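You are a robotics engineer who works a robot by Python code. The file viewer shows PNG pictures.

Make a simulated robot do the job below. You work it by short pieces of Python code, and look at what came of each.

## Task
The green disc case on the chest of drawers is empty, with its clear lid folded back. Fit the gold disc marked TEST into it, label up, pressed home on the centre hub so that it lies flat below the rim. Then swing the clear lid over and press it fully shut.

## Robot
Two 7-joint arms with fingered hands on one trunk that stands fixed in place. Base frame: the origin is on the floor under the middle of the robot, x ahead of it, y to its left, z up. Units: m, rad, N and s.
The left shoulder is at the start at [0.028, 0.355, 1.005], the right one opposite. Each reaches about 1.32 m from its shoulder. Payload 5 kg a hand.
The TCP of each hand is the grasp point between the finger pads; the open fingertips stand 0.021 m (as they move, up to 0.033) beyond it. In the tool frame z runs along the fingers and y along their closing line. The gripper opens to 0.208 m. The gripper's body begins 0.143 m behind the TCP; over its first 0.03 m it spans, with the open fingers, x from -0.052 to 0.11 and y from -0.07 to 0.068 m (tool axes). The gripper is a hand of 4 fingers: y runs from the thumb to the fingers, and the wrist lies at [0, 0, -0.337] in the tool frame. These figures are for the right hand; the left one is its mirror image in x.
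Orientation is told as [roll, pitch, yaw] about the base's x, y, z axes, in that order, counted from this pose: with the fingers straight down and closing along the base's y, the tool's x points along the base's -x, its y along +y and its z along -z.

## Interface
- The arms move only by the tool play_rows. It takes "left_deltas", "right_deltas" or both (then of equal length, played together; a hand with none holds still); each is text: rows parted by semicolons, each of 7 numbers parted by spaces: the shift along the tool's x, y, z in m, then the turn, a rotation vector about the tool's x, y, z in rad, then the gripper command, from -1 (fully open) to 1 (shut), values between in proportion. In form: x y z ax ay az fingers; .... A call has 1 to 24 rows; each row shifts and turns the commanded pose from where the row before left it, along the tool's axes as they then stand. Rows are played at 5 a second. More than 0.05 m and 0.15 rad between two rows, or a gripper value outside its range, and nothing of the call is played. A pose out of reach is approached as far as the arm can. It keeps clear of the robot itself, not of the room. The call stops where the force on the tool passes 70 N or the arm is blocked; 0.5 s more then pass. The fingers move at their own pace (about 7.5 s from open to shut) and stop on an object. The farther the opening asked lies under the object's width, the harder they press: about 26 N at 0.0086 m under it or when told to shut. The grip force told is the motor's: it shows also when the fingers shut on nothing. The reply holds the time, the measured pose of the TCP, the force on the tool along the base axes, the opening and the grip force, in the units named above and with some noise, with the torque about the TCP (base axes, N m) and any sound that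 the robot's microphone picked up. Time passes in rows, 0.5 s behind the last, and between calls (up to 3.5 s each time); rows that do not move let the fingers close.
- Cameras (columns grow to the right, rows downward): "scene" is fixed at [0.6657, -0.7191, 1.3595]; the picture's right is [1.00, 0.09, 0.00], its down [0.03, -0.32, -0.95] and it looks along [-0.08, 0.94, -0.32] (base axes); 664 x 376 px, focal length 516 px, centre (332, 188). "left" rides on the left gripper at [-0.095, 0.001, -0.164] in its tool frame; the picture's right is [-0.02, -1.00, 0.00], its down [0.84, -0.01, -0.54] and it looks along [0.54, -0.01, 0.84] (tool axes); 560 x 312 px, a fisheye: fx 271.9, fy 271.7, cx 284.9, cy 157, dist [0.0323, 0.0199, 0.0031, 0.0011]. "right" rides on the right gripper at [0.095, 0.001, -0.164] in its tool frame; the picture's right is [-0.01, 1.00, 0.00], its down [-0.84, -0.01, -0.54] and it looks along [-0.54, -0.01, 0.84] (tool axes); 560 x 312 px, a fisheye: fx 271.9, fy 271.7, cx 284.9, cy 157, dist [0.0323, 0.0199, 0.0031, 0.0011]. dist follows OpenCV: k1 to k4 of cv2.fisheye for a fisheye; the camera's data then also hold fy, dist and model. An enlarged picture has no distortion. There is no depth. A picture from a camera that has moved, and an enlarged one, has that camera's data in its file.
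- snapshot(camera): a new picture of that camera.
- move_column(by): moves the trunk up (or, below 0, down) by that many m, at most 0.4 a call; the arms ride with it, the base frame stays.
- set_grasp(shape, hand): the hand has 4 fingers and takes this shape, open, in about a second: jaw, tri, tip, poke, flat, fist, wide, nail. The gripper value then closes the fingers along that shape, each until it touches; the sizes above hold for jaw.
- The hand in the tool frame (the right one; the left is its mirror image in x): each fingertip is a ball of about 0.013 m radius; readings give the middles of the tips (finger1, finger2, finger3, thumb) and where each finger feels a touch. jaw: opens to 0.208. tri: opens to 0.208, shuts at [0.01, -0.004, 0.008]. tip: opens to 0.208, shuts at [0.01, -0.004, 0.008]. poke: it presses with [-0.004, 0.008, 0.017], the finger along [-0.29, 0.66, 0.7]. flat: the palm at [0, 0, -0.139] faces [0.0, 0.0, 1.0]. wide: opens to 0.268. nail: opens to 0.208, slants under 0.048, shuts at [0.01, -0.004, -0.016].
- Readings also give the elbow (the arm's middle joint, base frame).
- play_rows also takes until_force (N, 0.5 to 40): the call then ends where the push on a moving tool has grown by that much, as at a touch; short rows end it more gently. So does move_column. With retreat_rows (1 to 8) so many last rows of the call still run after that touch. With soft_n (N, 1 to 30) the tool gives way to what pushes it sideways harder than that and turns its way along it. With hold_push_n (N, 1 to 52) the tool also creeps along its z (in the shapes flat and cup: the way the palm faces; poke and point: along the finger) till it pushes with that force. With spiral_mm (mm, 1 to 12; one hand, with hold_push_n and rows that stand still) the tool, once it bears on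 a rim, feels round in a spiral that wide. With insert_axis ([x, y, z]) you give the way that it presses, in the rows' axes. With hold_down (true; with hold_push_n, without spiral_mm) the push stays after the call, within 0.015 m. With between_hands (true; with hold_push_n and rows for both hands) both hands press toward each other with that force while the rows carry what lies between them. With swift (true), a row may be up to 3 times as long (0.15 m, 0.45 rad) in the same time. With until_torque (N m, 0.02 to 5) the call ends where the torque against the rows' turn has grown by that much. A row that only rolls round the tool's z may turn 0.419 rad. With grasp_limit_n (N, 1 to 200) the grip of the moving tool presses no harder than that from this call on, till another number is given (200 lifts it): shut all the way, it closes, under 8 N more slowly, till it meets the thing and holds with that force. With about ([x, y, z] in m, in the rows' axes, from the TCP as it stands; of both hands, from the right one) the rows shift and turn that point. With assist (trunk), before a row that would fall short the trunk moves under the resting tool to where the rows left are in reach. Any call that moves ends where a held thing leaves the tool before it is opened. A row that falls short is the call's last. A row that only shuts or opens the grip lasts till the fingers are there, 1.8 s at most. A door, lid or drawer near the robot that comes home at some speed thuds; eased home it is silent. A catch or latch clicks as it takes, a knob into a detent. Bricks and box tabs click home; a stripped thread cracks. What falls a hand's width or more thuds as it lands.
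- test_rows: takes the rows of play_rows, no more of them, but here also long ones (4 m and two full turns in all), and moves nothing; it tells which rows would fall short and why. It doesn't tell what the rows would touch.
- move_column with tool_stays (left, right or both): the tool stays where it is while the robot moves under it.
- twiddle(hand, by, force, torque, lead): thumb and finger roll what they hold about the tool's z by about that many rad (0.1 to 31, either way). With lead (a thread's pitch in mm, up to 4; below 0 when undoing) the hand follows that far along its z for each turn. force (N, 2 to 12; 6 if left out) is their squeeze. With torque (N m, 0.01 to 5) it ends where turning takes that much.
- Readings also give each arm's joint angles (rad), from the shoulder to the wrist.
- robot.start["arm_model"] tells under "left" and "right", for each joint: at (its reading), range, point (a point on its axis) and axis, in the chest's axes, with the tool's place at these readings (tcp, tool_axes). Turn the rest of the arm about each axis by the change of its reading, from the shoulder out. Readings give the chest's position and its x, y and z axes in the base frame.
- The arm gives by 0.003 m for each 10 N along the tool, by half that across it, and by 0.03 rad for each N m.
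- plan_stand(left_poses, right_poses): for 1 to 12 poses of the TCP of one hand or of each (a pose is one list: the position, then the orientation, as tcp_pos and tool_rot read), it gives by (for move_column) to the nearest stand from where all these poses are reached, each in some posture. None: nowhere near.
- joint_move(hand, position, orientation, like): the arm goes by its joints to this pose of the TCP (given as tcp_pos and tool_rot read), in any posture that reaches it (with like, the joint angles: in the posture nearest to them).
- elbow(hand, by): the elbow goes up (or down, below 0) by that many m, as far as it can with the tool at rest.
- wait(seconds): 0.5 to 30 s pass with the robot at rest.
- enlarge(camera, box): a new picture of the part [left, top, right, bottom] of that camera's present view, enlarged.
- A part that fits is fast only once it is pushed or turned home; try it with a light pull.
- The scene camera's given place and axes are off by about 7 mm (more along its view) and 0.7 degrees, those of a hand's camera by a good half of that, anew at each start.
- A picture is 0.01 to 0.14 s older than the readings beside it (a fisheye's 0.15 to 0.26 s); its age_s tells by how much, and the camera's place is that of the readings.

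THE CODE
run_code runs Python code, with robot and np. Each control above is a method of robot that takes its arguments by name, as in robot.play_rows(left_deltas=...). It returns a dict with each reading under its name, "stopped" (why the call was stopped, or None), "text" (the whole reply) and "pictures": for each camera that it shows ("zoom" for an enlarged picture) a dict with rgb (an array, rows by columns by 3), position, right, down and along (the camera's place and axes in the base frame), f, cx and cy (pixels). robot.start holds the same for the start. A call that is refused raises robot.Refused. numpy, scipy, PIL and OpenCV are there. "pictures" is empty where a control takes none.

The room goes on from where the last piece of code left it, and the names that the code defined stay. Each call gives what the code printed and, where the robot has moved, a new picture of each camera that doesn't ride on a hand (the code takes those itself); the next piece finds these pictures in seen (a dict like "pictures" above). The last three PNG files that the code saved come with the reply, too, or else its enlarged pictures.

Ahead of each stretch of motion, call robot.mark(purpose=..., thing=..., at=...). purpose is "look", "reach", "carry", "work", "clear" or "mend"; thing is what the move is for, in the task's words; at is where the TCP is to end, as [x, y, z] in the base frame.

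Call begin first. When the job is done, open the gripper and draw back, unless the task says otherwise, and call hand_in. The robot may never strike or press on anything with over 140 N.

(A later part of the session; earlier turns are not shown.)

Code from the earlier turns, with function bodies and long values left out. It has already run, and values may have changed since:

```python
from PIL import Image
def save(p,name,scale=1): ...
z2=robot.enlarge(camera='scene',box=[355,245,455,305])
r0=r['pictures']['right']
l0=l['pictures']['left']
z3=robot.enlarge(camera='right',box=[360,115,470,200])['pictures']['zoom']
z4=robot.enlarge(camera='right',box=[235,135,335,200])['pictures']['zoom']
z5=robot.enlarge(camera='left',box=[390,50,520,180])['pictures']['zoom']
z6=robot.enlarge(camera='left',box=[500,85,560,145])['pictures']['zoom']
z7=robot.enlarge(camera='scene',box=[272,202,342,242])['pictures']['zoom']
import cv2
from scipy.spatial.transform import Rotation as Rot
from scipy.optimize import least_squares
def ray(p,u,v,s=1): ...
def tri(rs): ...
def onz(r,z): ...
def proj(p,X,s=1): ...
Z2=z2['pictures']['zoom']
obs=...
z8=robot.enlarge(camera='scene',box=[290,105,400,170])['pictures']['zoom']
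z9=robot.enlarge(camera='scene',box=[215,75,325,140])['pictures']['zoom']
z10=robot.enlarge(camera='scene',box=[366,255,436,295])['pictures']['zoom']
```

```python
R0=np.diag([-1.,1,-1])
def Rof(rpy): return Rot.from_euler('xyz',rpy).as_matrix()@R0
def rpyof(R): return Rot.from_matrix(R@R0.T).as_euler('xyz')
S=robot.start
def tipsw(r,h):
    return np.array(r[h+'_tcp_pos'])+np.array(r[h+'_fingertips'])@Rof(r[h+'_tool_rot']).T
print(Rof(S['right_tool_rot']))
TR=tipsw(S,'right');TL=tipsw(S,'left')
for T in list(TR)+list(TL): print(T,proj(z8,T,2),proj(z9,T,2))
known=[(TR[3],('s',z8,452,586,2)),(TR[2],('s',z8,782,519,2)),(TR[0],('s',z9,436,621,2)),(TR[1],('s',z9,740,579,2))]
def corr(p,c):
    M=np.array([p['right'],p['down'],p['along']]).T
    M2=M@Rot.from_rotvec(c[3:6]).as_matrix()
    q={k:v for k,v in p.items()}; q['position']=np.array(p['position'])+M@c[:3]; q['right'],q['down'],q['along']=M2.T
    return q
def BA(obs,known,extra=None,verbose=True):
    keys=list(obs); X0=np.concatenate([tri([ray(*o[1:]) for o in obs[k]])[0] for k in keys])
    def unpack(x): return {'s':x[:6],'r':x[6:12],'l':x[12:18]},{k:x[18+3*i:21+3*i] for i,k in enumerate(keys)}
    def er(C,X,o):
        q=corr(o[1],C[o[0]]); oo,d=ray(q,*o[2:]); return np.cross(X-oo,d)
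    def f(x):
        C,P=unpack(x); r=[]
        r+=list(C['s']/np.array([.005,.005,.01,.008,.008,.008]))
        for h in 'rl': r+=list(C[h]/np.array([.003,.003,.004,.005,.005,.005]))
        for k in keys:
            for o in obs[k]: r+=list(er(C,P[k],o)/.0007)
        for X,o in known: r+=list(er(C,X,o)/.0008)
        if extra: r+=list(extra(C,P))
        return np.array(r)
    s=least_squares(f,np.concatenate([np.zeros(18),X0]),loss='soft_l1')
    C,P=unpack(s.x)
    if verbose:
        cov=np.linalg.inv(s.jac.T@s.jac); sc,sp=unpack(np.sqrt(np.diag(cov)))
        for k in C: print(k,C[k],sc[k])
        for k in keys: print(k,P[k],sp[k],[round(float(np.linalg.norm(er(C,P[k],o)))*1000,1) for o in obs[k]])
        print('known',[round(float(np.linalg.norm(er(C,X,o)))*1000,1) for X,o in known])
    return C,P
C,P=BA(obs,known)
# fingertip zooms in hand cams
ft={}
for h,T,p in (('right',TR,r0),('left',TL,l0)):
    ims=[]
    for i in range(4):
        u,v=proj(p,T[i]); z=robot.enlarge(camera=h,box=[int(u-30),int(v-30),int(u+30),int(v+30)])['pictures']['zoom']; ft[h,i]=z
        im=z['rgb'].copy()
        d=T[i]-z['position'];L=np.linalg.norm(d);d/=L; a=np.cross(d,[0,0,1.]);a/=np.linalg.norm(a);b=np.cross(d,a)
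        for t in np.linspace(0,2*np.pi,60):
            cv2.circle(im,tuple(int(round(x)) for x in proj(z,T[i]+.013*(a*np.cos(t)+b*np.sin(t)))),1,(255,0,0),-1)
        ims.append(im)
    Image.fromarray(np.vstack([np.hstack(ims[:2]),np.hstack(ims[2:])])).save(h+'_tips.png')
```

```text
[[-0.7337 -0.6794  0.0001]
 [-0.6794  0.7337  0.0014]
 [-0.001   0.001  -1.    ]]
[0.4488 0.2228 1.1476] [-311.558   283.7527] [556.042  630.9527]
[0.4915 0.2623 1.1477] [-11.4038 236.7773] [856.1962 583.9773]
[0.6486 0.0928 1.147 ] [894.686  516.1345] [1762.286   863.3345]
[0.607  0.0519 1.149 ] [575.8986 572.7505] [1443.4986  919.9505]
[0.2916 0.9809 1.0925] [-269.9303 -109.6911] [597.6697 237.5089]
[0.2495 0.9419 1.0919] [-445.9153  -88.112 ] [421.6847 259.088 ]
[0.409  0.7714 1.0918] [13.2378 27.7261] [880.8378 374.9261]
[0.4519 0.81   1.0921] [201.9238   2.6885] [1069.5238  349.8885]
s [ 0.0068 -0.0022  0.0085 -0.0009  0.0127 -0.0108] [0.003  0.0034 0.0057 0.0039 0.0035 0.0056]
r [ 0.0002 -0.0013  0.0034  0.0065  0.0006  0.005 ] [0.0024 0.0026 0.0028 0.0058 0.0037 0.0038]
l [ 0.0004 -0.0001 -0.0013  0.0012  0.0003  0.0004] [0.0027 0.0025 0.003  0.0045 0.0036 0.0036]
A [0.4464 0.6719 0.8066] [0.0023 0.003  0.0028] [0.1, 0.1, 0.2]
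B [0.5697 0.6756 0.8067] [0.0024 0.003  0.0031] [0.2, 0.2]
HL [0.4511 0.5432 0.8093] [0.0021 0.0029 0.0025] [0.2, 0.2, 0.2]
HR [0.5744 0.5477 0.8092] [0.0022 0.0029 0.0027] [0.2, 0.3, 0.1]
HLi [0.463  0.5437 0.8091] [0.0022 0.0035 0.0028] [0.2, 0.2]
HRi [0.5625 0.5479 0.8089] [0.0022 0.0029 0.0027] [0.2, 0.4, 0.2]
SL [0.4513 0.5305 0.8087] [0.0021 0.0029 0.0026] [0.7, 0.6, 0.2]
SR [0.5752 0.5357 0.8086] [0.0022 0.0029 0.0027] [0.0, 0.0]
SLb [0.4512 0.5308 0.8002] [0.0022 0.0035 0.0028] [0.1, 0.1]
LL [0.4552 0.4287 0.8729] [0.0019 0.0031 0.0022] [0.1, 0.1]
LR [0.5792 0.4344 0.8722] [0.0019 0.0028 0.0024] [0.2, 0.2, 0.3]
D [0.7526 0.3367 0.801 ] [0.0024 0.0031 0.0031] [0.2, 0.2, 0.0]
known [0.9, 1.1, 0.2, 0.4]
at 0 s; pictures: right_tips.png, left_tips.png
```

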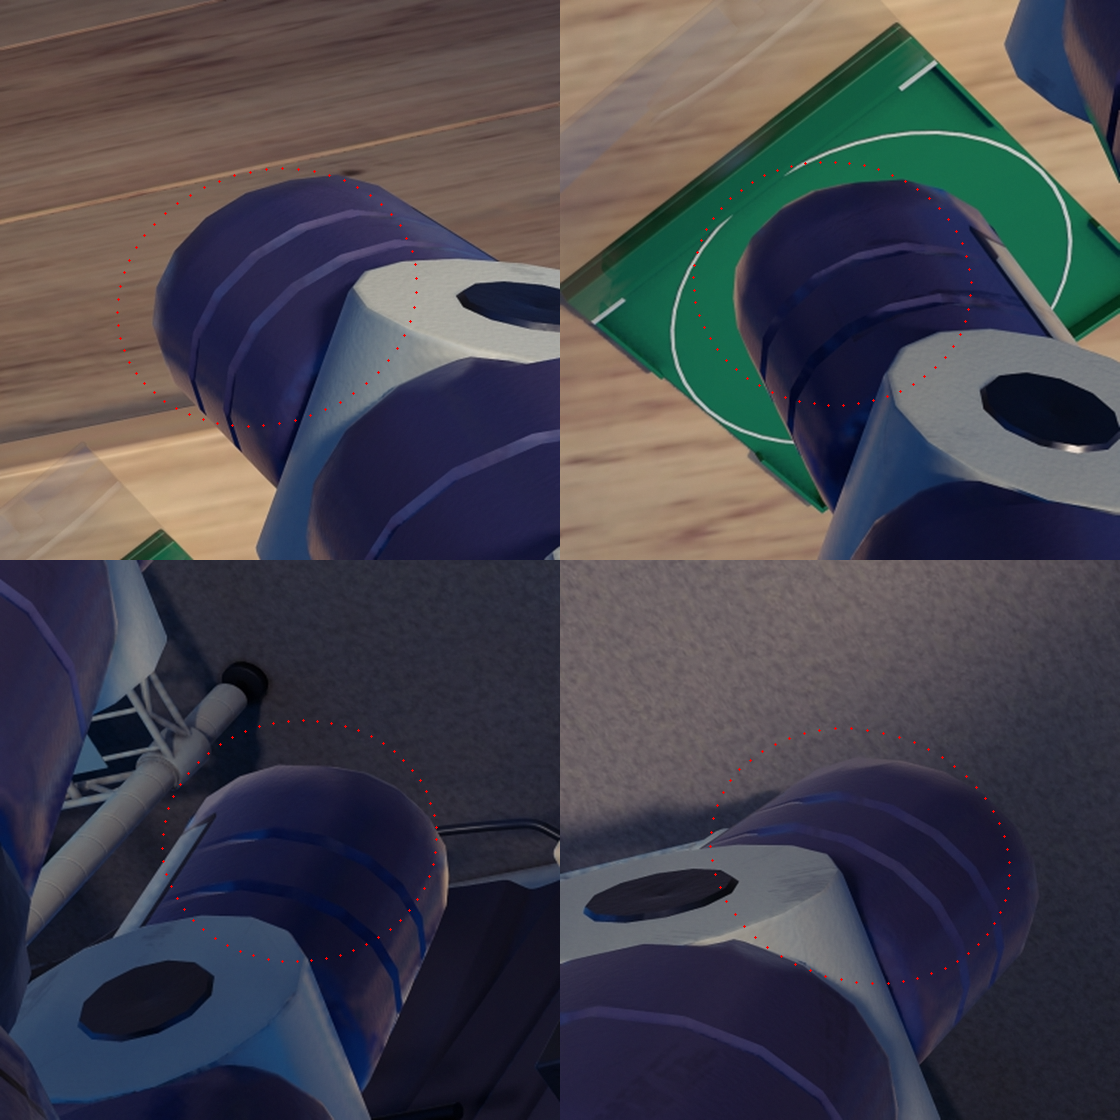

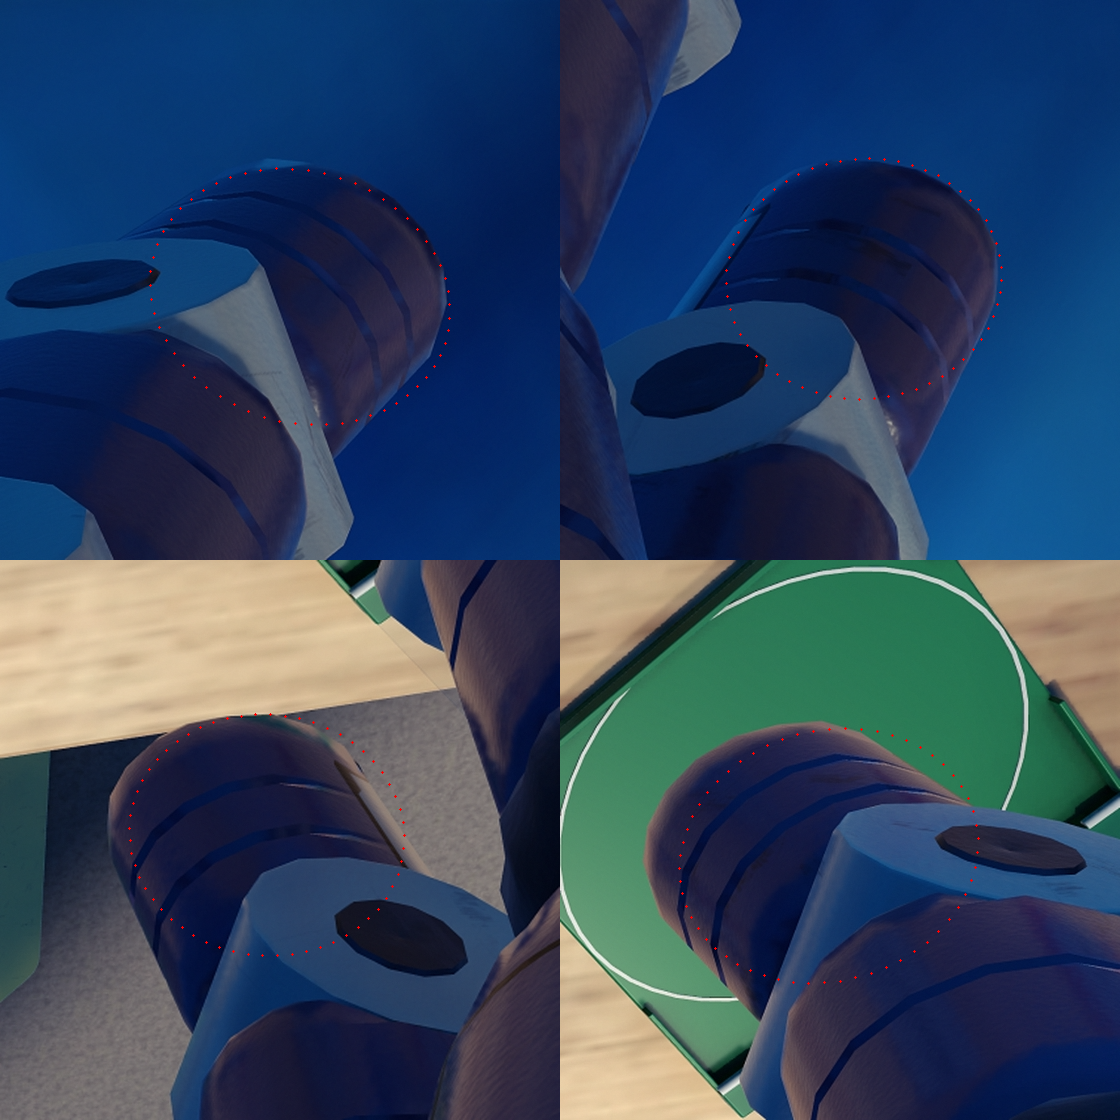

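```python
sil={('right',0):[(155,310),(160,278),(200,225),(240,195),(285,178),(160,345)],
('right',1):[(175,275),(182,245),(210,210),(245,190),(290,181),(340,181)],
('right',2):[(210,240),(260,210),(310,205),(365,213),(410,237),(440,275),(448,310)],
('right',3):[(270,208),(325,201),(385,212),(435,245),(465,285),(478,330)],
('left',0):[(340,170),(385,193),(420,228),(442,270),(444,310),(432,355)],
('left',1):[(255,167),(300,159),(355,168),(400,195),(430,235),(436,280)],
('left',2):[(108,255),(122,215),(160,177),(215,157),(260,154)],
('left',3):[(85,300),(95,258),(130,215),(175,182),(230,164)]}
nom=np.array([[0.029,0.1168,0.0082],[-0.029,0.1168,0.0082],[-0.029,-0.1168,0.0082],[0.029,-0.1168,0.0082]])
def tipN(h,i):
    t=nom[i]*([1,1,1] if h=='right' else [-1,1,1]); t=.5*t+.5*np.array(S[h+'_fingertips'][i])
    return np.array(S[h+'_tcp_pos'])+Rof(S[h+'_tool_rot'])@t
def extra(C,P):
    r=[]
    for (h,i),pts in sil.items():
        q=corr(ft[h,i],C[h[0]]);X=tipN(h,i)
        for u,v in pts:
            o,d=ray(q,u,v); r.append((np.linalg.norm(np.cross(X-o,d))-.0128)/.0008)
    r+= [(P['A'][2]-P['B'][2])/.0005,(P['HL'][2]-P['HR'][2])/.0005,(P['D'][2]-.0012-P['SLb'][2])/.0007]
    return r
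C,P=BA(obs,known,extra)
print(np.round(extra(C,P),1))
zt=P['D'][2]-.0012
q=corr(z7,C['s'])
zw=P['A'][2]
print('wall ends',onz(ray(q,300,252,2),zw),onz(ray(q,252,396,2),zw),onz(ray(q,1113,279,2),zw))
q5=corr(z5,C['l']);print(onz(ray(q5,474,329,2),zw),onz(ray(q5,560,451,2),zw),onz(ray(q5,216,714,2),zw))
# floor height from wall end bottom
W=onz(ray(q,300,252,2),zw); o,d=ray(q,300,280,2); zf=(o+d*(W[1]-o[1])/d[1])[2]; print('floor',zf,'table',zt)
hb=onz(ray(q,690,361,2),zf); o,d=ray(q,690,339,2); print('hub base',hb,'top',o+d*(hb[1]-o[1])/d[1])
print('ring',[onz(ray(q,*u,2),zf) for u in ((277,362),(1101,375),(700,211))])
for nm,p,s,c,e in (('r',z4,2,(532,603),[(0,505),(1120,281)]),('l',z6,2,(877,596),[(0,903),(570,815)]),('l',z5,2,None,[(0,903),(1120,731)]),('s',z10,2,(656,344),[(0,338),(1040,752)])):
    q=corr(p,C[nm]);E=[onz(ray(q,*u,s),zt) for u in e];t=E[1]-E[0];t/=np.linalg.norm(t);print(nm,E,t,np.cross(t,P['D']-E[0])[2])
zh=robot.enlarge(camera='scene',box=[298,214,320,227])['pictures']['zoom']; save(zh,'zh.png',1.5)
zb=robot.enlarge(camera='right',box=[280,195,345,245])['pictures']['zoom']; save(zb,'zb.png',2)
zc=robot.enlarge(camera='scene',box=[360,190,495,266])['pictures']['zoom']; save(zc,'zc.png',2)
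```

```text
s [ 0.0052 -0.0013  0.0038 -0.0006  0.0147 -0.0093] [0.0021 0.0028 0.0042 0.0031 0.0023 0.0034]
r [-0.003  -0.0003  0.0008  0.0109  0.0008  0.0091] [0.0008 0.0009 0.0006 0.004  0.0028 0.0019]
l [ 0.0018  0.0016 -0.0024  0.0041 -0.0005  0.0018] [0.0007 0.001  0.0006 0.0047 0.0023 0.0018]
A [0.4474 0.6705 0.8068] [0.0013 0.0014 0.002 ] [0.1, 0.1, 0.0]
B [0.5711 0.6737 0.8068] [0.0015 0.0014 0.002 ] [0.2, 0.2]
HL [0.4519 0.5416 0.8094] [0.0012 0.0015 0.0018] [0.2, 0.4, 0.2]
HR [0.5756 0.5455 0.8093] [0.0013 0.0015 0.0018] [0.3, 0.2, 0.1]
HLi [0.4637 0.5425 0.8089] [0.0013 0.0024 0.0022] [0.2, 0.2]
HRi [0.5636 0.5458 0.8089] [0.0013 0.0014 0.0018] [0.2, 0.5, 0.2]
SL [0.452  0.5289 0.8088] [0.0012 0.0015 0.0018] [0.6, 0.5, 0.2]
SR [0.5763 0.5335 0.8086] [0.0013 0.0015 0.0019] [0.0, 0.0]
SLb [0.4518 0.5299 0.7998] [0.0013 0.002  0.002 ] [0.2, 0.1]
LL [0.4557 0.4274 0.8728] [0.001  0.0019 0.0018] [0.0, 0.0]
LR [0.5801 0.432  0.8724] [0.0011 0.0014 0.0016] [0.2, 0.1, 0.1]
D [0.7537 0.3333 0.8009] [0.0016 0.0014 0.002 ] [0.3, 0.2, 0.4]
known [1.2, 1.1, 0.4, 0.3]
[-0.3  0.1  0.1  0.5  0.9 -0.7 -0.   0.4  0.4  0.1 -0.3  0.   0.2 -0.2 -1.  -1.  -0.6 -0.2 -0.1 -0.4 -0.1  0.4  0.5  0.6  0.7  1.   0.9  0.5  0.3
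 -0.2 -0.2 -0.2 -0.3 -0.4 -0.3 -0.  -0.   0.1 -0.1 -0.5 -0.7 -0.3  0.5  0.5 -0.   0.2  0.5 -0.   0.1 -0.1]
wall ends [0.4488 0.6357 0.8068] [0.4506 0.5797 0.8068] [0.5719 0.6383 0.8068]
[0.572  0.6391 0.8068] [0.5741 0.5834 0.8068] [0.4513 0.5786 0.8068]
floor 0.8022252345506047 table 0.799707654826381
hub base [0.5112 0.6106 0.8022] top [0.5112 0.6106 0.8058]
ring [array([0.4504, 0.6036, 0.8022]), array([0.5723, 0.6118, 0.8022]), array([0.5056, 0.6702, 0.8022])]
r [array([0.8087, 0.2348, 0.7997]), array([0.6186, 0.3691, 0.7997])] [-0.8169  0.5768  0.    ] -0.04869968068277691
l [array([0.5921, 0.3902, 0.7997]), array([0.6933, 0.3182, 0.7997])] [ 0.8149 -0.5796  0.    ] 0.047313263301278455
l [array([0.3527, 0.5602, 0.7997]), array([0.6718, 0.3327, 0.7997])] [ 0.8143 -0.5804 -0.    ] 0.04800471470755774
s [array([0.675 , 0.3297, 0.7997]), array([0.7916, 0.2454, 0.7997])] [ 0.8103 -0.5861  0.    ] 0.04902004821444573
at 0 s; pictures: zh.png, zb.png, zc.png
```

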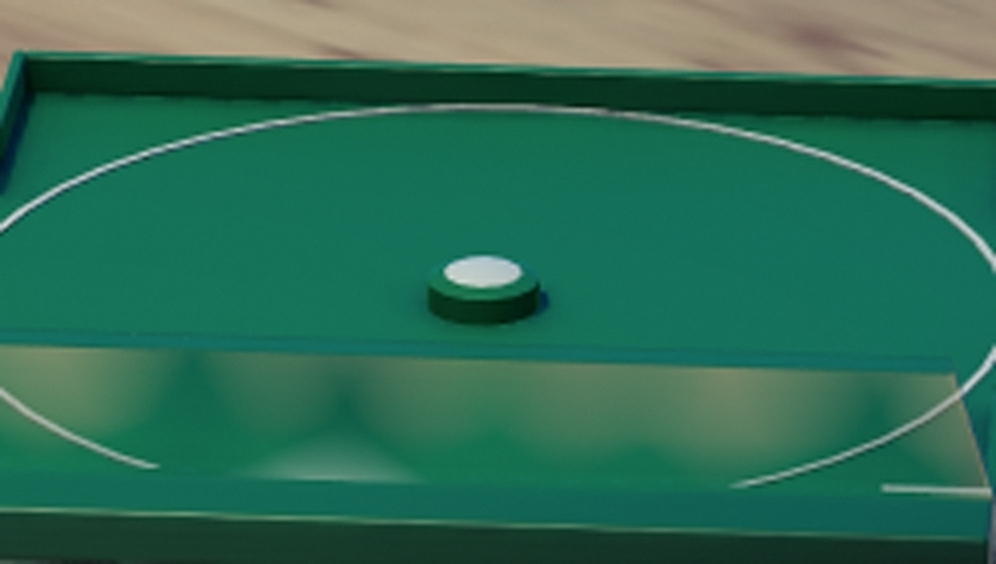

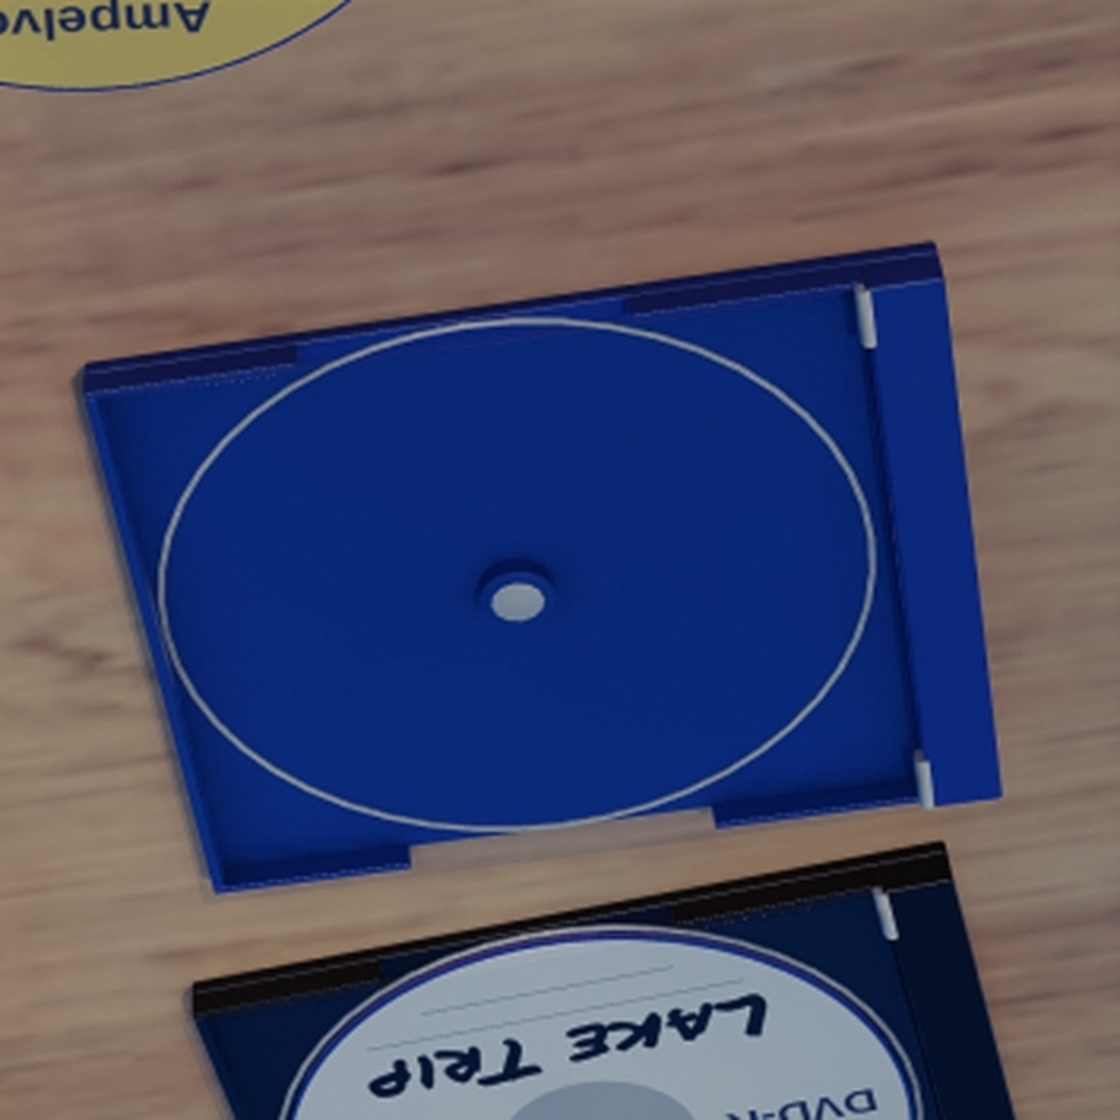

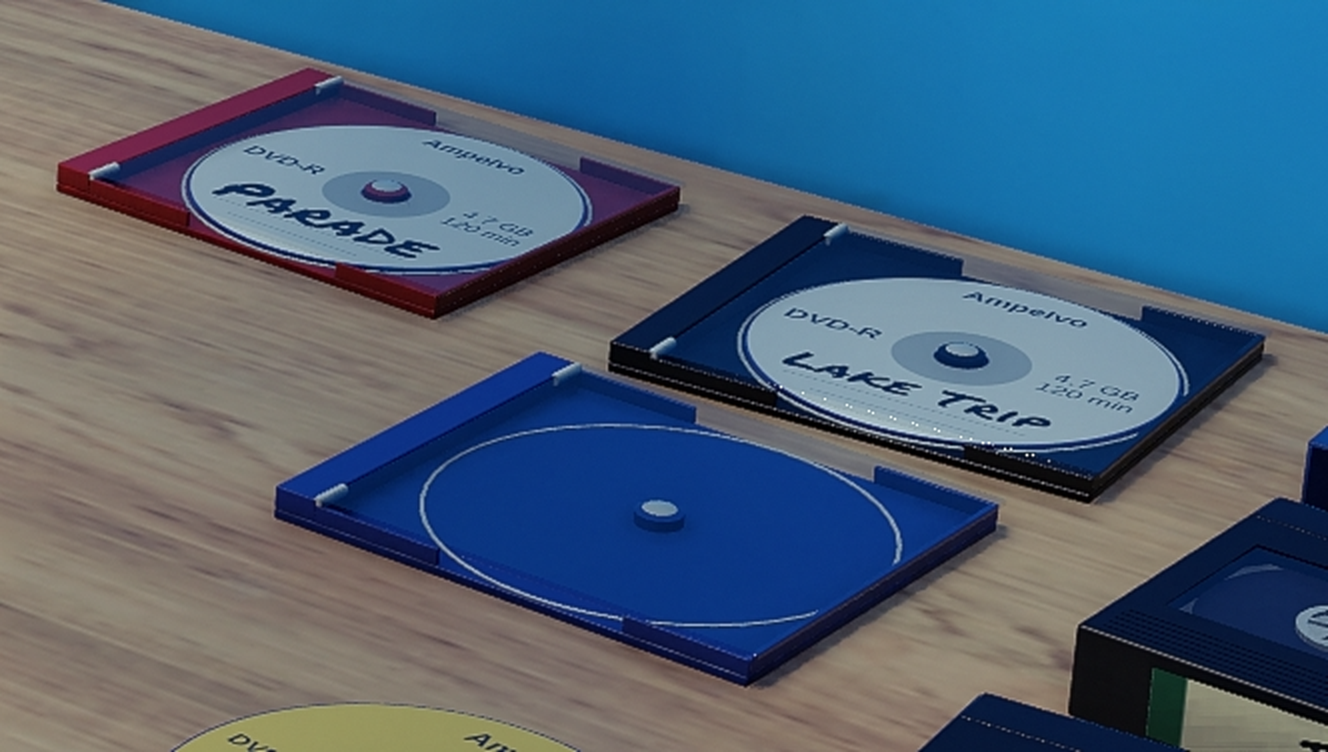

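```python
from scipy.spatial.transform import Slerp
from scipy.interpolate import CubicSpline
n=np.array([0.580,0.8146,0]);n/=np.linalg.norm(n); up=np.array([0,0,1.]); tl=np.cross(up,n)  # tl: along the edge, to the left
D0=P['D'].copy(); zt=0.7997; E0=D0-0.048*n; E0[2]=zt
def Rside(pitch,sgn=1,dirn=None):
    d=n if dirn is None else dirn
    z=d*np.cos(pitch)-up*np.sin(pitch); y=sgn*(up*np.cos(pitch)+d*np.sin(pitch)); return np.array([np.cross(y,z),y,z]).T
def g_of(o): return float(np.clip(1-2*o/0.208,-1,1))
def pose(r,h): return np.array(r[h+'_tcp_pos']),Rof(r[h+'_tool_rot'])
def rows(p0,Ra,seq):
    out=[];p=np.array(p0);R=Ra
    for q,Q,g in seq:
        d=R.T@(np.array(q)-p); w=Rot.from_matrix(R.T@Q).as_rotvec()
        out.append(' '.join('%.5f'%v for v in list(d)+list(w)+[g])); p=np.array(q);R=Q
    return '; '.join(out)
def ease(N,a=0.2):
    t=np.arange(1,N+1)/N
    if a<=0: return t
    v=1/(1-a); return np.where(t<a,v*t*t/(2*a),np.where(t>1-a,1-v*(1-t)**2/(2*a),v*(t-a/2)))
def path(p0,Ra,p1,Rb,g,N,via=None,a=0.2):
    sl=Slerp([0,1],Rot.from_matrix([Ra,Rb])); out=[]
    for s in np.clip(ease(N,a),0,1):
        q=(1-s)*np.array(p0)+s*np.array(p1) if via is None else (1-s)**2*np.array(p0)+2*s*(1-s)*np.array(via)+s*s*np.array(p1)
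        out.append((q,sl(s).as_matrix(),g))
    return out
AM=S['arm_model']
def fk(h,qv,r=S):
    m=AM[h];R=np.eye(3);t=np.zeros(3);pts=[]
    for i in range(7):
        p=np.array(m['point'][i]);Ri=Rot.from_rotvec(np.array(m['axis'][i])*(qv[i]-m['at'][i])).as_matrix()
        pts.append(R@p+t); t=R@(p-Ri@p)+t;R=R@Ri
    Cx=np.array(r['chest axes']).T;c=np.array(r['chest position'])
    return Cx@(R@np.array(m['tcp'])+t)+c, Cx@R@np.array(m['tool_axes']).T, np.array(pts)@Cx.T+c
def ik(h,p,R,q0,r=S):
    rg=np.array(AM[h]['range']);q0=np.clip(q0,rg[:,0]+1e-3,rg[:,1]-1e-3)
    def f(qv):
        a,B,_=fk(h,qv,r);return np.r_[(a-p)*100,Rot.from_matrix(B.T@R).as_rotvec()*30,(qv-q0)*.3,(qv-rg.mean(1))/(rg[:,1]-rg[:,0])*.15]
    s=least_squares(f,q0,bounds=(rg[:,0],rg[:,1]));return s.x,np.linalg.norm(s.fun[:6])
print(fk('right',S['right_joint angles'])[:2])
th=np.radians(30);o1=0.05
for sgn in (1,-1):
    R1=Rside(th,sgn); ball=E0+0.018*n+up*(0.0142+0.03)
    p1=ball-R1@np.array([0,sgn*(o1/2+.013),.008])
    p0,Ra=pose(S,'right'); sq=path(p0,Ra,p1,R1,g_of(o1),22)
    qv=np.array(S['right_joint angles'])
    print(sgn,p1,np.linalg.norm(Rot.from_matrix(Ra.T@R1).as_rotvec()))
    sq2=sq+path(p1,R1,E0-0.025*n,Rside(0,sgn),0,2)
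    for i,(a,B,g) in enumerate(sq2):
        qv,e=ik('right',a,B,qv)
        if i%4==3 or i==21: print(qv.round(2),round(e,3),fk('right',qv)[2][3])
    print(robot.test_rows(right_deltas=rows(p0,Ra,sq2))['text'])
```

```text
(array([0.5496, 0.1589, 1.1552]), array([[-0.7311, -0.6823, -0.0012],
       [-0.6823,  0.7311, -0.0006],
       [ 0.0013,  0.0004, -1.    ]]))
1 [0.7212 0.2878 0.815 ] 1.6672833971614334
[ 2.19 -0.05 -1.41  1.19 -1.02  1.77  2.33] 0.001 [ 0.4468 -0.2947  1.2928]
[ 2.08  0.09 -1.46  1.42 -1.11  1.41  2.64] 0.001 [ 0.4807 -0.3647  1.2433]
[ 2.01  0.2  -1.58  1.63 -1.28  1.01  3.  ] 0.003 [ 0.4946 -0.4171  1.2057]
[ 2.45 -0.03 -2.31  1.78 -0.67  0.08  3.  ] 0.003 [ 0.3834 -0.3133  1.3707]
[ 2.43 -0.22 -2.47  1.82 -0.31 -0.36  2.98] 0.001 [ 0.3824 -0.2198  1.3486]
[ 2.41 -0.23 -2.46  1.82 -0.24 -0.41  2.94] 0.0 [ 0.3905 -0.2159  1.3385]
[ 2.05 -0.15 -2.49  1.89 -0.49 -1.15  2.78] 0.002 [ 0.4934 -0.2582  1.1947]
every row is in reach
right fingertips at the last pose, as now bent (base frame): [[0.692, 0.299, 0.915], [0.74, 0.265, 0.915], [0.739, 0.265, 0.683], [0.692, 0.298, 0.682]]
-1 [0.7212 0.2878 0.815 ] 1.985194206650253
[ 2.23 -0.09 -1.41  1.21 -1.12  1.82  2.06] 0.0 [ 0.4342 -0.2731  1.3053]
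[ 2.17 -0.02 -1.47  1.49 -1.38  1.56  1.85] 0.0 [ 0.4566 -0.3057  1.2802]
[ 2.08  0.05 -1.56  1.72 -1.7   1.29  1.67] 0.001 [ 0.4832 -0.3422  1.2384]
[ 1.94  0.12 -1.68  1.85 -2.09  1.01  1.48] 0.001 [ 0.5121 -0.3796  1.169 ]
[ 1.77  0.18 -1.76  1.83 -2.41  0.73  1.26] 0.0 [ 0.5305 -0.4097  1.0848]
[ 1.74  0.19 -1.75  1.82 -2.45  0.7   1.2 ] 0.0 [ 0.5325 -0.4142  1.0666]
[ 0.56  0.06 -0.87  1.89 -2.86  0.58  0.2 ] 0.019 [ 0.3053 -0.3587  0.5755]
every row is in reach
right fingertips at the last pose, as now bent (base frame): [[0.739, 0.265, 0.683], [0.692, 0.299, 0.683], [0.692, 0.299, 0.915], [0.739, 0.265, 0.916]]
at 0 s; pictures: scene
```

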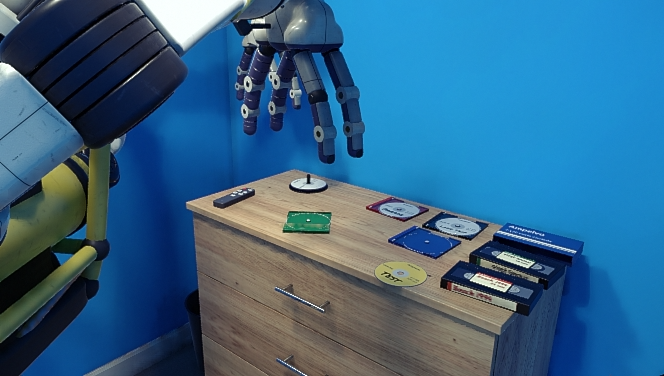

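```python
rng=np.random.default_rng(0)
def sols(h,p,R,N=40):
    rg=np.array(AM[h]['range']);out=[]
    for k in range(N):
        qv,e=ik(h,p,R,rng.uniform(rg[:,0],rg[:,1]))
        if e<.1: out.append((fk(h,qv)[2][3],qv))
    out.sort(key=lambda a:-a[0][2]);return out
for sgn in (1,-1):
    for nm,p,R in (('pinch',E0-0.025*n,Rside(0,sgn)),('lid',np.array([.517,.44,.85]),Rside(.4,sgn,np.array([0,1.,0])))):
        print(sgn,nm)
        for e,qv in sols('right',p,R,30):
            if qv[2]<0.3: print('  ',e.round(2),qv.round(2))
```

```text
1 pinch
   [ 0.49 -0.25  1.2 ] [ 2.07 -0.17 -2.52  1.89  2.66  1.16 -0.33]
   [ 0.53 -0.44  0.96] [ 1.55  0.24 -1.94  1.89 -0.53 -0.8   2.06]
   [ 0.53 -0.45  0.94] [ 1.5   0.26 -1.88  1.89 -0.52 -0.77  1.99]
   [ 0.4  -0.44  0.67] [ 0.85  0.24 -1.19  1.89 -0.07 -0.54  0.89]
   [ 0.39 -0.43  0.66] [ 0.81  0.22 -1.14  1.89 -0.02 -0.54  0.8 ]
   [ 0.31 -0.36  0.58] [ 0.57  0.07 -0.88  1.89  0.27 -0.57  0.22]
   [ 0.31 -0.36  0.58] [ 0.56  0.07 -0.87  1.89 -2.86  0.58 -2.94]
   [ 0.31 -0.36  0.58] [ 0.56  0.07 -0.87  1.89 -2.86  0.58 -2.94]
   [ 0.31 -0.36  0.58] [ 0.56  0.06 -0.87  1.89 -2.86  0.58 -2.94]
   [ 0.29 -0.35  0.57] [ 0.53  0.04 -0.84  1.89 -2.83  0.59 -3.  ]
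   [ 0.27 -0.32  0.55] [ 0.47 -0.02 -0.77  1.89  0.38 -0.62 -0.02]
   [ 0.14 -0.14  0.55] [ 0.2  -0.4  -0.45  1.89 -2.59  0.85  2.45]
   [ 0.14 -0.14  0.55] [ 0.2  -0.4  -0.45  1.89 -2.59  0.85  2.45]
   [ 0.14 -0.14  0.55] [ 0.2  -0.4  -0.45  1.89  0.55 -0.85 -0.69]
   [ 0.14 -0.14  0.55] [ 0.2  -0.4  -0.45  1.89  0.55 -0.85 -0.69]
1 lid
   [ 0.47 -0.26  1.24] [ 2.14 -0.13 -2.13  1.74 -1.19 -0.23 -3.  ]
   [ 0.5  -0.29  1.19] [ 2.01 -0.06 -2.01  1.74 -0.82 -0.1   2.78]
   [ 0.51 -0.3   1.17] [ 1.97 -0.04 -1.97  1.74  2.83  0.07 -0.91]
   [ 0.51 -0.31  1.16] [ 1.93 -0.02 -1.93  1.74 -2.86  0.07 -1.54]
   [ 0.52 -0.31  1.15] [ 1.93 -0.02 -1.93  1.74  0.3  -0.07  1.58]
   [ 0.52 -0.31  1.15] [ 1.92 -0.02 -1.92  1.74 -2.73  0.07 -1.68]
   [ 0.53 -0.33  1.09] [ 1.79  0.02 -1.8   1.74  1.13 -0.18  0.63]
   [ 0.53 -0.33  1.08] [ 1.76  0.03 -1.77  1.74 -1.97  0.21 -2.58]
   [ 0.54 -0.34  0.96] [ 1.51  0.05 -1.53  1.74  1.23 -0.47  0.27]
   [ 0.54 -0.34  0.95] [ 1.49  0.05 -1.51  1.75 -1.91  0.49 -2.88]
   [ 0.54 -0.34  0.94] [ 1.47  0.04 -1.49  1.74  1.23 -0.51  0.24]
   [ 0.43 -0.25  0.71] [ 0.92 -0.16 -0.97  1.74 -2.13  1.08  3.  ]
   [ 0.43 -0.25  0.71] [ 0.92 -0.16 -0.97  1.74 -2.14  1.08  3.  ]
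   [ 0.32 -0.13  0.64] [ 0.64 -0.4  -0.7   1.74  0.79 -1.39 -0.4 ]
-1 pinch
   [ 0.47 -0.22  1.22] [ 2.11 -0.23 -2.57  1.89 -0.46 -1.2  -0.26]
   [ 0.54 -0.41  1.04] [ 1.7   0.17 -2.11  1.89 -0.56 -0.89 -0.87]
   [ 0.54 -0.42  1.01] [ 1.64  0.2  -2.04  1.89 -0.55 -0.85 -0.95]
   [ 0.53 -0.43  0.99] [ 1.6   0.22 -2.    1.89 -0.54 -0.83 -1.01]
   [ 0.53 -0.43  0.99] [ 1.6   0.22 -1.99  1.89 -0.55 -0.83 -1.01]
   [ 0.51 -0.47  0.86] [ 1.32  0.3  -1.7   1.89 -0.46 -0.68 -1.4 ]
   [ 0.46 -0.47  0.75] [ 1.05  0.29 -1.41  1.89  2.86  0.58  1.3 ]
   [ 0.46 -0.47  0.75] [ 1.05  0.29 -1.41  1.89  2.86  0.58  1.3 ]
   [ 0.45 -0.46  0.73] [ 1.02  0.29 -1.37  1.89 -0.25 -0.57 -1.9 ]
   [ 0.43 -0.46  0.71] [ 0.96  0.27 -1.31  1.89 -0.19 -0.55 -2.02]
   [ 0.43 -0.45  0.7 ] [ 0.93  0.27 -1.28  1.89 -0.17 -0.55 -2.07]
   [ 0.31 -0.36  0.58] [ 0.56  0.07 -0.87  1.89 -2.86  0.58  0.2 ]
   [ 0.31 -0.36  0.58] [ 0.56  0.07 -0.87  1.89 -2.86  0.58  0.2 ]
   [ 0.31 -0.36  0.58] [ 0.56  0.07 -0.87  1.89 -2.86  0.58  0.2 ]
   [ 0.3  -0.36  0.57] [ 0.56  0.06 -0.87  1.89  0.28 -0.58 -2.94]
   [ 0.29 -0.35  0.57] [ 0.53  0.04 -0.84  1.89 -2.83  0.59  0.13]
   [ 0.14 -0.14  0.55] [ 0.2  -0.4  -0.45  1.89  0.55 -0.85  2.45]
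   [ 0.14 -0.14  0.55] [ 0.2  -0.4  -0.45  1.89  0.55 -0.85  2.45]
   [ 0.14 -0.14  0.55] [ 0.2  -0.4  -0.45  1.89  0.55 -0.85  2.45]
   [ 0.14 -0.14  0.55] [ 0.2  -0.4  -0.45  1.89  0.55 -0.85  2.45]
   [ 0.17 -0.2   0.54] [ 0.27 -0.27 -0.54  1.89  0.53 -0.77  2.64]
-1 lid
   [ 0.5  -0.3   1.18] [ 1.99 -0.05 -1.99  1.74  2.5   0.09  2.59]
   [ 0.51 -0.3   1.18] [ 1.98 -0.04 -1.98  1.74 -0.54 -0.08 -0.66]
   [ 0.51 -0.3   1.18] [ 1.98 -0.04 -1.98  1.74 -0.5  -0.08 -0.71]
   [ 0.51 -0.3   1.18] [ 1.98 -0.04 -1.98  1.74 -0.47 -0.08 -0.74]
   [ 0.51 -0.3   1.18] [ 1.97 -0.04 -1.98  1.74  2.69  0.07  2.37]
   [ 0.52 -0.31  1.14] [ 1.9  -0.01 -1.9   1.74  0.62 -0.09 -1.9 ]
   [ 0.53 -0.34  0.91] [ 1.4   0.04 -1.42  1.74 -1.92  0.58  0.18]
   [ 0.53 -0.33  0.89] [ 1.36  0.03 -1.38  1.74 -1.94  0.63  0.16]
   [ 0.52 -0.33  0.87] [ 1.32  0.02 -1.35  1.74  1.19 -0.66 -3.  ]
   [ 0.47 -0.28  0.75] [ 1.04 -0.08 -1.08  1.74 -2.07  0.95 -0.05]
   [ 0.45 -0.27  0.74] [ 1.   -0.11 -1.04  1.74 -2.09  1.   -0.08]
   [ 0.33 -0.15  0.65] [ 0.67 -0.37 -0.73  1.74 -2.33  1.36 -0.37]
   [ 0.32 -0.13  0.64] [ 0.64 -0.4  -0.7   1.74  0.79 -1.39  2.74]
   [ 0.32 -0.13  0.64] [ 0.64 -0.4  -0.7   1.74 -2.36  1.39 -0.4 ]
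   [ 0.32 -0.13  0.64] [ 0.64 -0.4  -0.7   1.74  0.79 -1.39  2.74]
   [ 0.32 -0.13  0.64] [ 0.64 -0.4  -0.7   1.74  0.79 -1.39  2.74]
   [ 0.32 -0.13  0.64] [ 0.64 -0.4  -0.7   1.74  0.79 -1.39  2.74]
   [ 0.32 -0.13  0.64] [ 0.64 -0.4  -0.7   1.74  0.79 -1.39  2.74]
at 0 s; pictures: none, as the robot has not moved
```

```python
th=np.radians(20);o1=0.09
R1=Rside(th,1); offU=np.array([0,o1/2+.013,.008])
ballH=E0+0.005*n+up*(0.0142+0.028)
p1=ballH-R1@offU
q0=np.array(S['right_joint angles'])
for seed in ([2.1,-0.05,-2.2,1.85,-.6,-.7,2.6],[1.8,0.1,-2.0,1.85,-.9,-.7,2.6],[2.3,-0.2,-2.4,1.85,-.4,-.7,2.6]):
    q1,e=ik('right',p1,R1,np.array(seed));print(q1,e,fk('right',q1)[2][3])
q1,e=ik('right',p1,R1,np.array([2.1,-0.05,-2.2,1.85,-.6,-.7,2.6]))
p0,Ra=pose(S,'right')
N=24
sq=[]
for i,s in enumerate(ease(N,.2)):
    a,B,_=fk('right',q0+(q1-q0)*s); sq.append((a,B,g_of(o1)))
    o=max(o1,.208-.208*(i*.2)/7.5)
    lo=a+B@[0,-o/2-.013,.008]; hi=a+B@[0,o/2+.013,.008]
    print(i,a,'lower u,z',round((lo-E0)@n,3),round(lo[2]-zt,3),'upper',round((hi-E0)@n,3),round(hi[2]-zt,3))
print(robot.test_rows(right_deltas=rows(p0,Ra,sq))['text'])
```

```text
[ 2.1705 -0.0683 -2.3656  1.8991 -0.2005 -0.6744  2.5899] 0.0028480784363885117 [ 0.4703 -0.2936  1.255 ]
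[ 2.1322 -0.0309 -2.325   1.8991 -0.1663 -0.6639  2.499 ] 0.006022345434598728 [ 0.4807 -0.3116  1.2398]
[ 2.2088 -0.1088 -2.4063  1.8991 -0.234  -0.6873  2.6824] 0.0006831039146363051 [ 0.4588 -0.2743  1.2693]
0 [0.5495 0.1628 1.1523] lower u,z -0.233 0.344 upper -0.186 0.345
1 [0.5492 0.1742 1.1435] lower u,z -0.223 0.333 upper -0.177 0.339
2 [0.5484 0.1928 1.1292] lower u,z -0.208 0.315 upper -0.162 0.328
3 [0.5467 0.218  1.1094] lower u,z -0.188 0.291 upper -0.142 0.313
4 [0.5436 0.2486 1.0849] lower u,z -0.165 0.26 upper -0.119 0.295
5 [0.5396 0.2791 1.0597] lower u,z -0.142 0.228 upper -0.095 0.276
6 [0.5357 0.307  1.0358] lower u,z -0.122 0.198 upper -0.074 0.259
7 [0.5323 0.3321 1.0131] lower u,z -0.104 0.17 upper -0.054 0.243
8 [0.5301 0.3543 0.9918] lower u,z -0.088 0.143 upper -0.036 0.227
9 [0.5296 0.3734 0.9717] lower u,z -0.073 0.118 upper -0.019 0.212
10 [0.5313 0.3891 0.9528] lower u,z -0.06 0.095 upper -0.004 0.198
11 [0.5358 0.4013 0.9349] lower u,z -0.048 0.074 upper 0.01 0.184
12 [0.5433 0.4097 0.9179] lower u,z -0.038 0.055 upper 0.023 0.171
13 [0.5539 0.4139 0.9015] lower u,z -0.028 0.037 upper 0.034 0.157
14 [0.5678 0.4137 0.8856] lower u,z -0.02 0.02 upper 0.042 0.143
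15 [0.5848 0.4086 0.8701] lower u,z -0.014 0.004 upper 0.048 0.128
16 [0.6045 0.3983 0.8548] lower u,z -0.01 -0.011 upper 0.051 0.113
17 [0.6264 0.3824 0.8397] lower u,z -0.008 -0.025 upper 0.05 0.098
18 [0.65   0.3607 0.8249] lower u,z -0.01 -0.039 upper 0.044 0.082
19 [0.6727 0.335  0.8117] lower u,z -0.015 -0.05 upper 0.035 0.068
20 [0.6906 0.3112 0.8018] lower u,z -0.022 -0.058 upper 0.024 0.056
21 [0.7031 0.2923 0.7952] lower u,z -0.028 -0.062 upper 0.014 0.048
22 [0.7104 0.2802 0.7914] lower u,z -0.033 -0.066 upper 0.007 0.043
23 [0.7129 0.276  0.7901] lower u,z -0.035 -0.067 upper 0.005 0.042
every row is in reach
right fingertips at the last pose, as now bent (base frame): [[0.716, 0.333, 0.896], [0.764, 0.299, 0.896], [0.718, 0.235, 0.678], [0.67, 0.267, 0.677]]
at 0 s; pictures: scene
```

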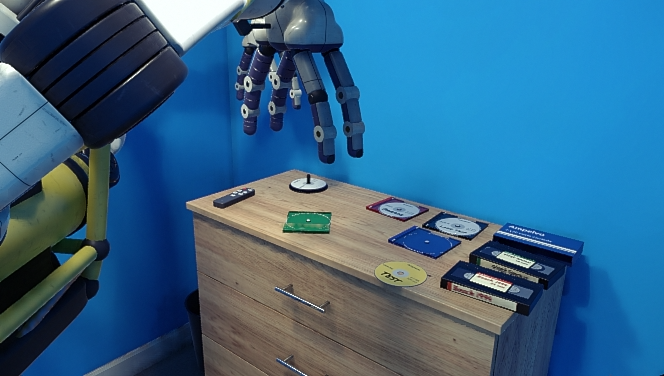

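```python
via=p1-0.10*n+0.08*up
sq=[]
for i,s in enumerate(ease(N,.2)):
    a=(1-s)**2*p0+2*s*(1-s)*via+s*s*p1; ql=q0+(q1-q0)*s
    qv=least_squares(lambda x:np.r_[(fk('right',x)[0]-a)*100,(x-ql)*[1,1,1,1,3,2,3]],ql).x
    B=fk('right',qv)[1] if i<N-1 else R1
    sq.append((a,B,g_of(o1)))
    o=max(o1,.208-.208*(i*.2)/7.5)
    lo=a+B@[0,-o/2-.013,.008]; hi=a+B@[0,o/2+.013,.008]
    if i%2: print(i,a,qv.round(2),'lower u,z',round((lo-E0)@n,3),round(lo[2]-zt,3),'upper',round((hi-E0)@n,3),round(hi[2]-zt,3))
rr=rows(p0,Ra,sq)
def chk(rs):
    A=np.array([[float(x) for x in r.split()] for r in rs.split(';')]); return len(A),np.linalg.norm(A[:,:3],axis=1).max().round(4),np.linalg.norm(A[:,3:6],axis=1).max().round(3)
yawE=np.arctan2(n[1],n[0]); RL=Rof([0,0,yawE]); print(yawE,RL)
lp0,lR0=pose(S,'left'); lp1=np.array([0.515,0.615,0.97])
ll=rows(lp0,lR0,path(lp0,lR0,lp1,RL,g_of(0.135),N))
print(chk(rr),chk(ll))
print(robot.test_rows(right_deltas=rr,left_deltas=ll)['text'])
qv=np.array(S['left_joint angles'])
for p,R in ((lp1,RL),(D0+[0,0,.07],RL),([.511,.609,.82],Rof([0,0,1.2]))):
    qv,e=ik('left',np.array(p),R,qv);print(qv.round(2),e,fk('left',qv)[2][3])
```

```text
1 [0.5533 0.1593 1.1442] [ 2.24 -0.09 -1.42  1.12 -1.    1.88  2.19] lower u,z -0.234 0.335 upper -0.186 0.338
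3 [0.5668 0.1644 1.1083] [ 2.24 -0.04 -1.5   1.21 -0.95  1.73  2.21] lower u,z -0.224 0.293 upper -0.171 0.308
5 [0.5868 0.1731 1.0564] [ 2.25  0.04 -1.64  1.33 -0.87  1.48  2.26] lower u,z -0.21 0.23 upper -0.146 0.267
7 [0.6065 0.183  1.007 ] [ 2.26  0.1  -1.78  1.44 -0.78  1.22  2.3 ] lower u,z -0.195 0.17 upper -0.12 0.23
9 [0.6252 0.1939 0.9621] [ 2.27  0.15 -1.91  1.54 -0.7   0.95  2.34] lower u,z -0.179 0.115 upper -0.095 0.196
11 [0.6428 0.2057 0.9217] [ 2.28  0.17 -2.04  1.64 -0.61  0.68  2.38] lower u,z -0.16 0.067 upper -0.072 0.164
13 [0.6594 0.2185 0.8858] [ 2.28  0.17 -2.15  1.73 -0.53  0.4   2.43] lower u,z -0.139 0.025 upper -0.052 0.135
15 [0.6749 0.2323 0.8544] [ 2.27  0.14 -2.23  1.8  -0.44  0.11  2.47] lower u,z -0.114 -0.009 upper -0.034 0.108
17 [0.6894 0.247  0.8274] [ 2.25  0.09 -2.3   1.86 -0.35 -0.17  2.51] lower u,z -0.087 -0.036 upper -0.019 0.083
19 [0.7024 0.2622 0.8056] [ 2.21  0.01 -2.34  1.89 -0.27 -0.45  2.55] lower u,z -0.06 -0.056 upper -0.005 0.061
21 [0.7103 0.2725 0.7937] [ 2.18 -0.05 -2.36  1.9  -0.22 -0.62  2.58] lower u,z -0.041 -0.064 upper 0.002 0.046
23 [0.7129 0.276  0.7901] [ 2.17 -0.07 -2.37  1.9  -0.2  -0.67  2.59] lower u,z -0.035 -0.067 upper 0.005 0.042
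0.9520580809719562 [[-0.58   -0.8146  0.    ]
 [-0.8146  0.58    0.    ]
 [ 0.      0.     -1.    ]]
(24, np.float64(0.0287), np.float64(0.105)) (24, np.float64(0.0174), np.float64(0.01))
every row is in reach
left fingertips at the last pose, as now bent (base frame): [[0.436, 0.706, 0.962], [0.402, 0.659, 0.962], [0.593, 0.523, 0.962], [0.627, 0.571, 0.962]]
right fingertips at the last pose, as now bent (base frame): [[0.717, 0.333, 0.896], [0.764, 0.299, 0.896], [0.718, 0.234, 0.678], [0.67, 0.267, 0.677]]
[ 0.05  2.3   0.09  1.91 -0.84  1.43 -0.31] 0.003973968365339103 [0.06   0.733  1.3488]
[-0.82  2.57  0.88  1.55 -0.97  1.37  0.08] 0.011867506101827817 [0.3777 0.6099 1.279 ]
[-0.57  1.74  0.84  2.07 -1.33  1.7   0.26] 0.005505524113443927 [0.1139 0.8535 1.0859]
at 0 s; pictures: scene
```

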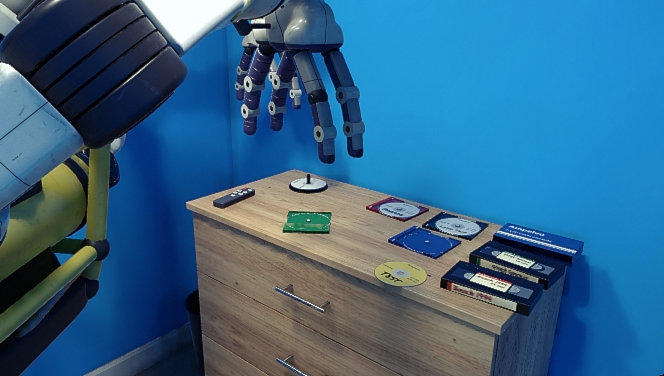

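```python
robot.mark(purpose='reach',thing='gold disc marked TEST',at=p1.tolist())
r=robot.play_rows(right_deltas=rr,left_deltas=ll)
print(r['text']); print(list(r['pictures']))
print(p1,rpyof(R1))
l1=robot.snapshot(camera='left')['pictures']['left'];r1=robot.snapshot(camera='right')['pictures']['right']
save(l1,'l.png',2);save(r1,'r.png',2)
```

```text
t: 5.7
left_tcp_pos: [0.5139, 0.6157, 0.9688]
left_tool_rot: [0.003, 0.004, 0.953]
left_force: [0.1, -0.4, -0.2]
left_moment: [-0.05, 0.0, -0.02]
left_opening: 0.1331
left_gripper_force: 0.1
left_shape: jaw
left_fingertips: [[-0.029, 0.0801, 0.0086], [0.0291, 0.0795, 0.0088], [0.0288, -0.0803, 0.009], [-0.0284, -0.08, 0.009]]
left_joint angles: [0.045, 2.313, 0.086, 1.902, -0.834, 1.426, -0.316]
left_elbow: [0.0592, 0.7286, 1.3518]
right_tcp_pos: [0.7127, 0.2776, 0.7884]
right_tool_rot: [1.221, -0.005, -0.616]
right_force: [0.4, 0.0, 0.3]
right_moment: [-0.02, -0.04, -0.02]
right_opening: 0.0901
right_gripper_force: 0.0
right_shape: jaw
right_fingertips: [[0.0286, 0.0582, 0.0073], [-0.0291, 0.0579, 0.0083], [-0.0287, -0.0579, 0.0077], [0.0287, -0.0584, 0.008]]
right_joint angles: [2.208, -0.112, -2.405, 1.895, -0.232, -0.682, 2.679]
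right_elbow: [0.4588, -0.2739, 1.2678]
left joints allow a turn about the tool's z of: [2.967, -3.491]
right joints allow a turn about the tool's z of: [3.142, -0.349]
trunk travel left (down, up): [-0.384, 0.237]
chest position: [0.0085, 0.0007, 1.006]
chest axes: [[0.9995, 0.0, -0.0325], [0.0, 1.0, -0.0001], [0.0325, 0.0001, 0.9995]]
[]
[0.7129 0.276  0.7901] [ 1.2217  0.     -0.6187]
at 6 s; pictures: scene, l.png, r.png
```

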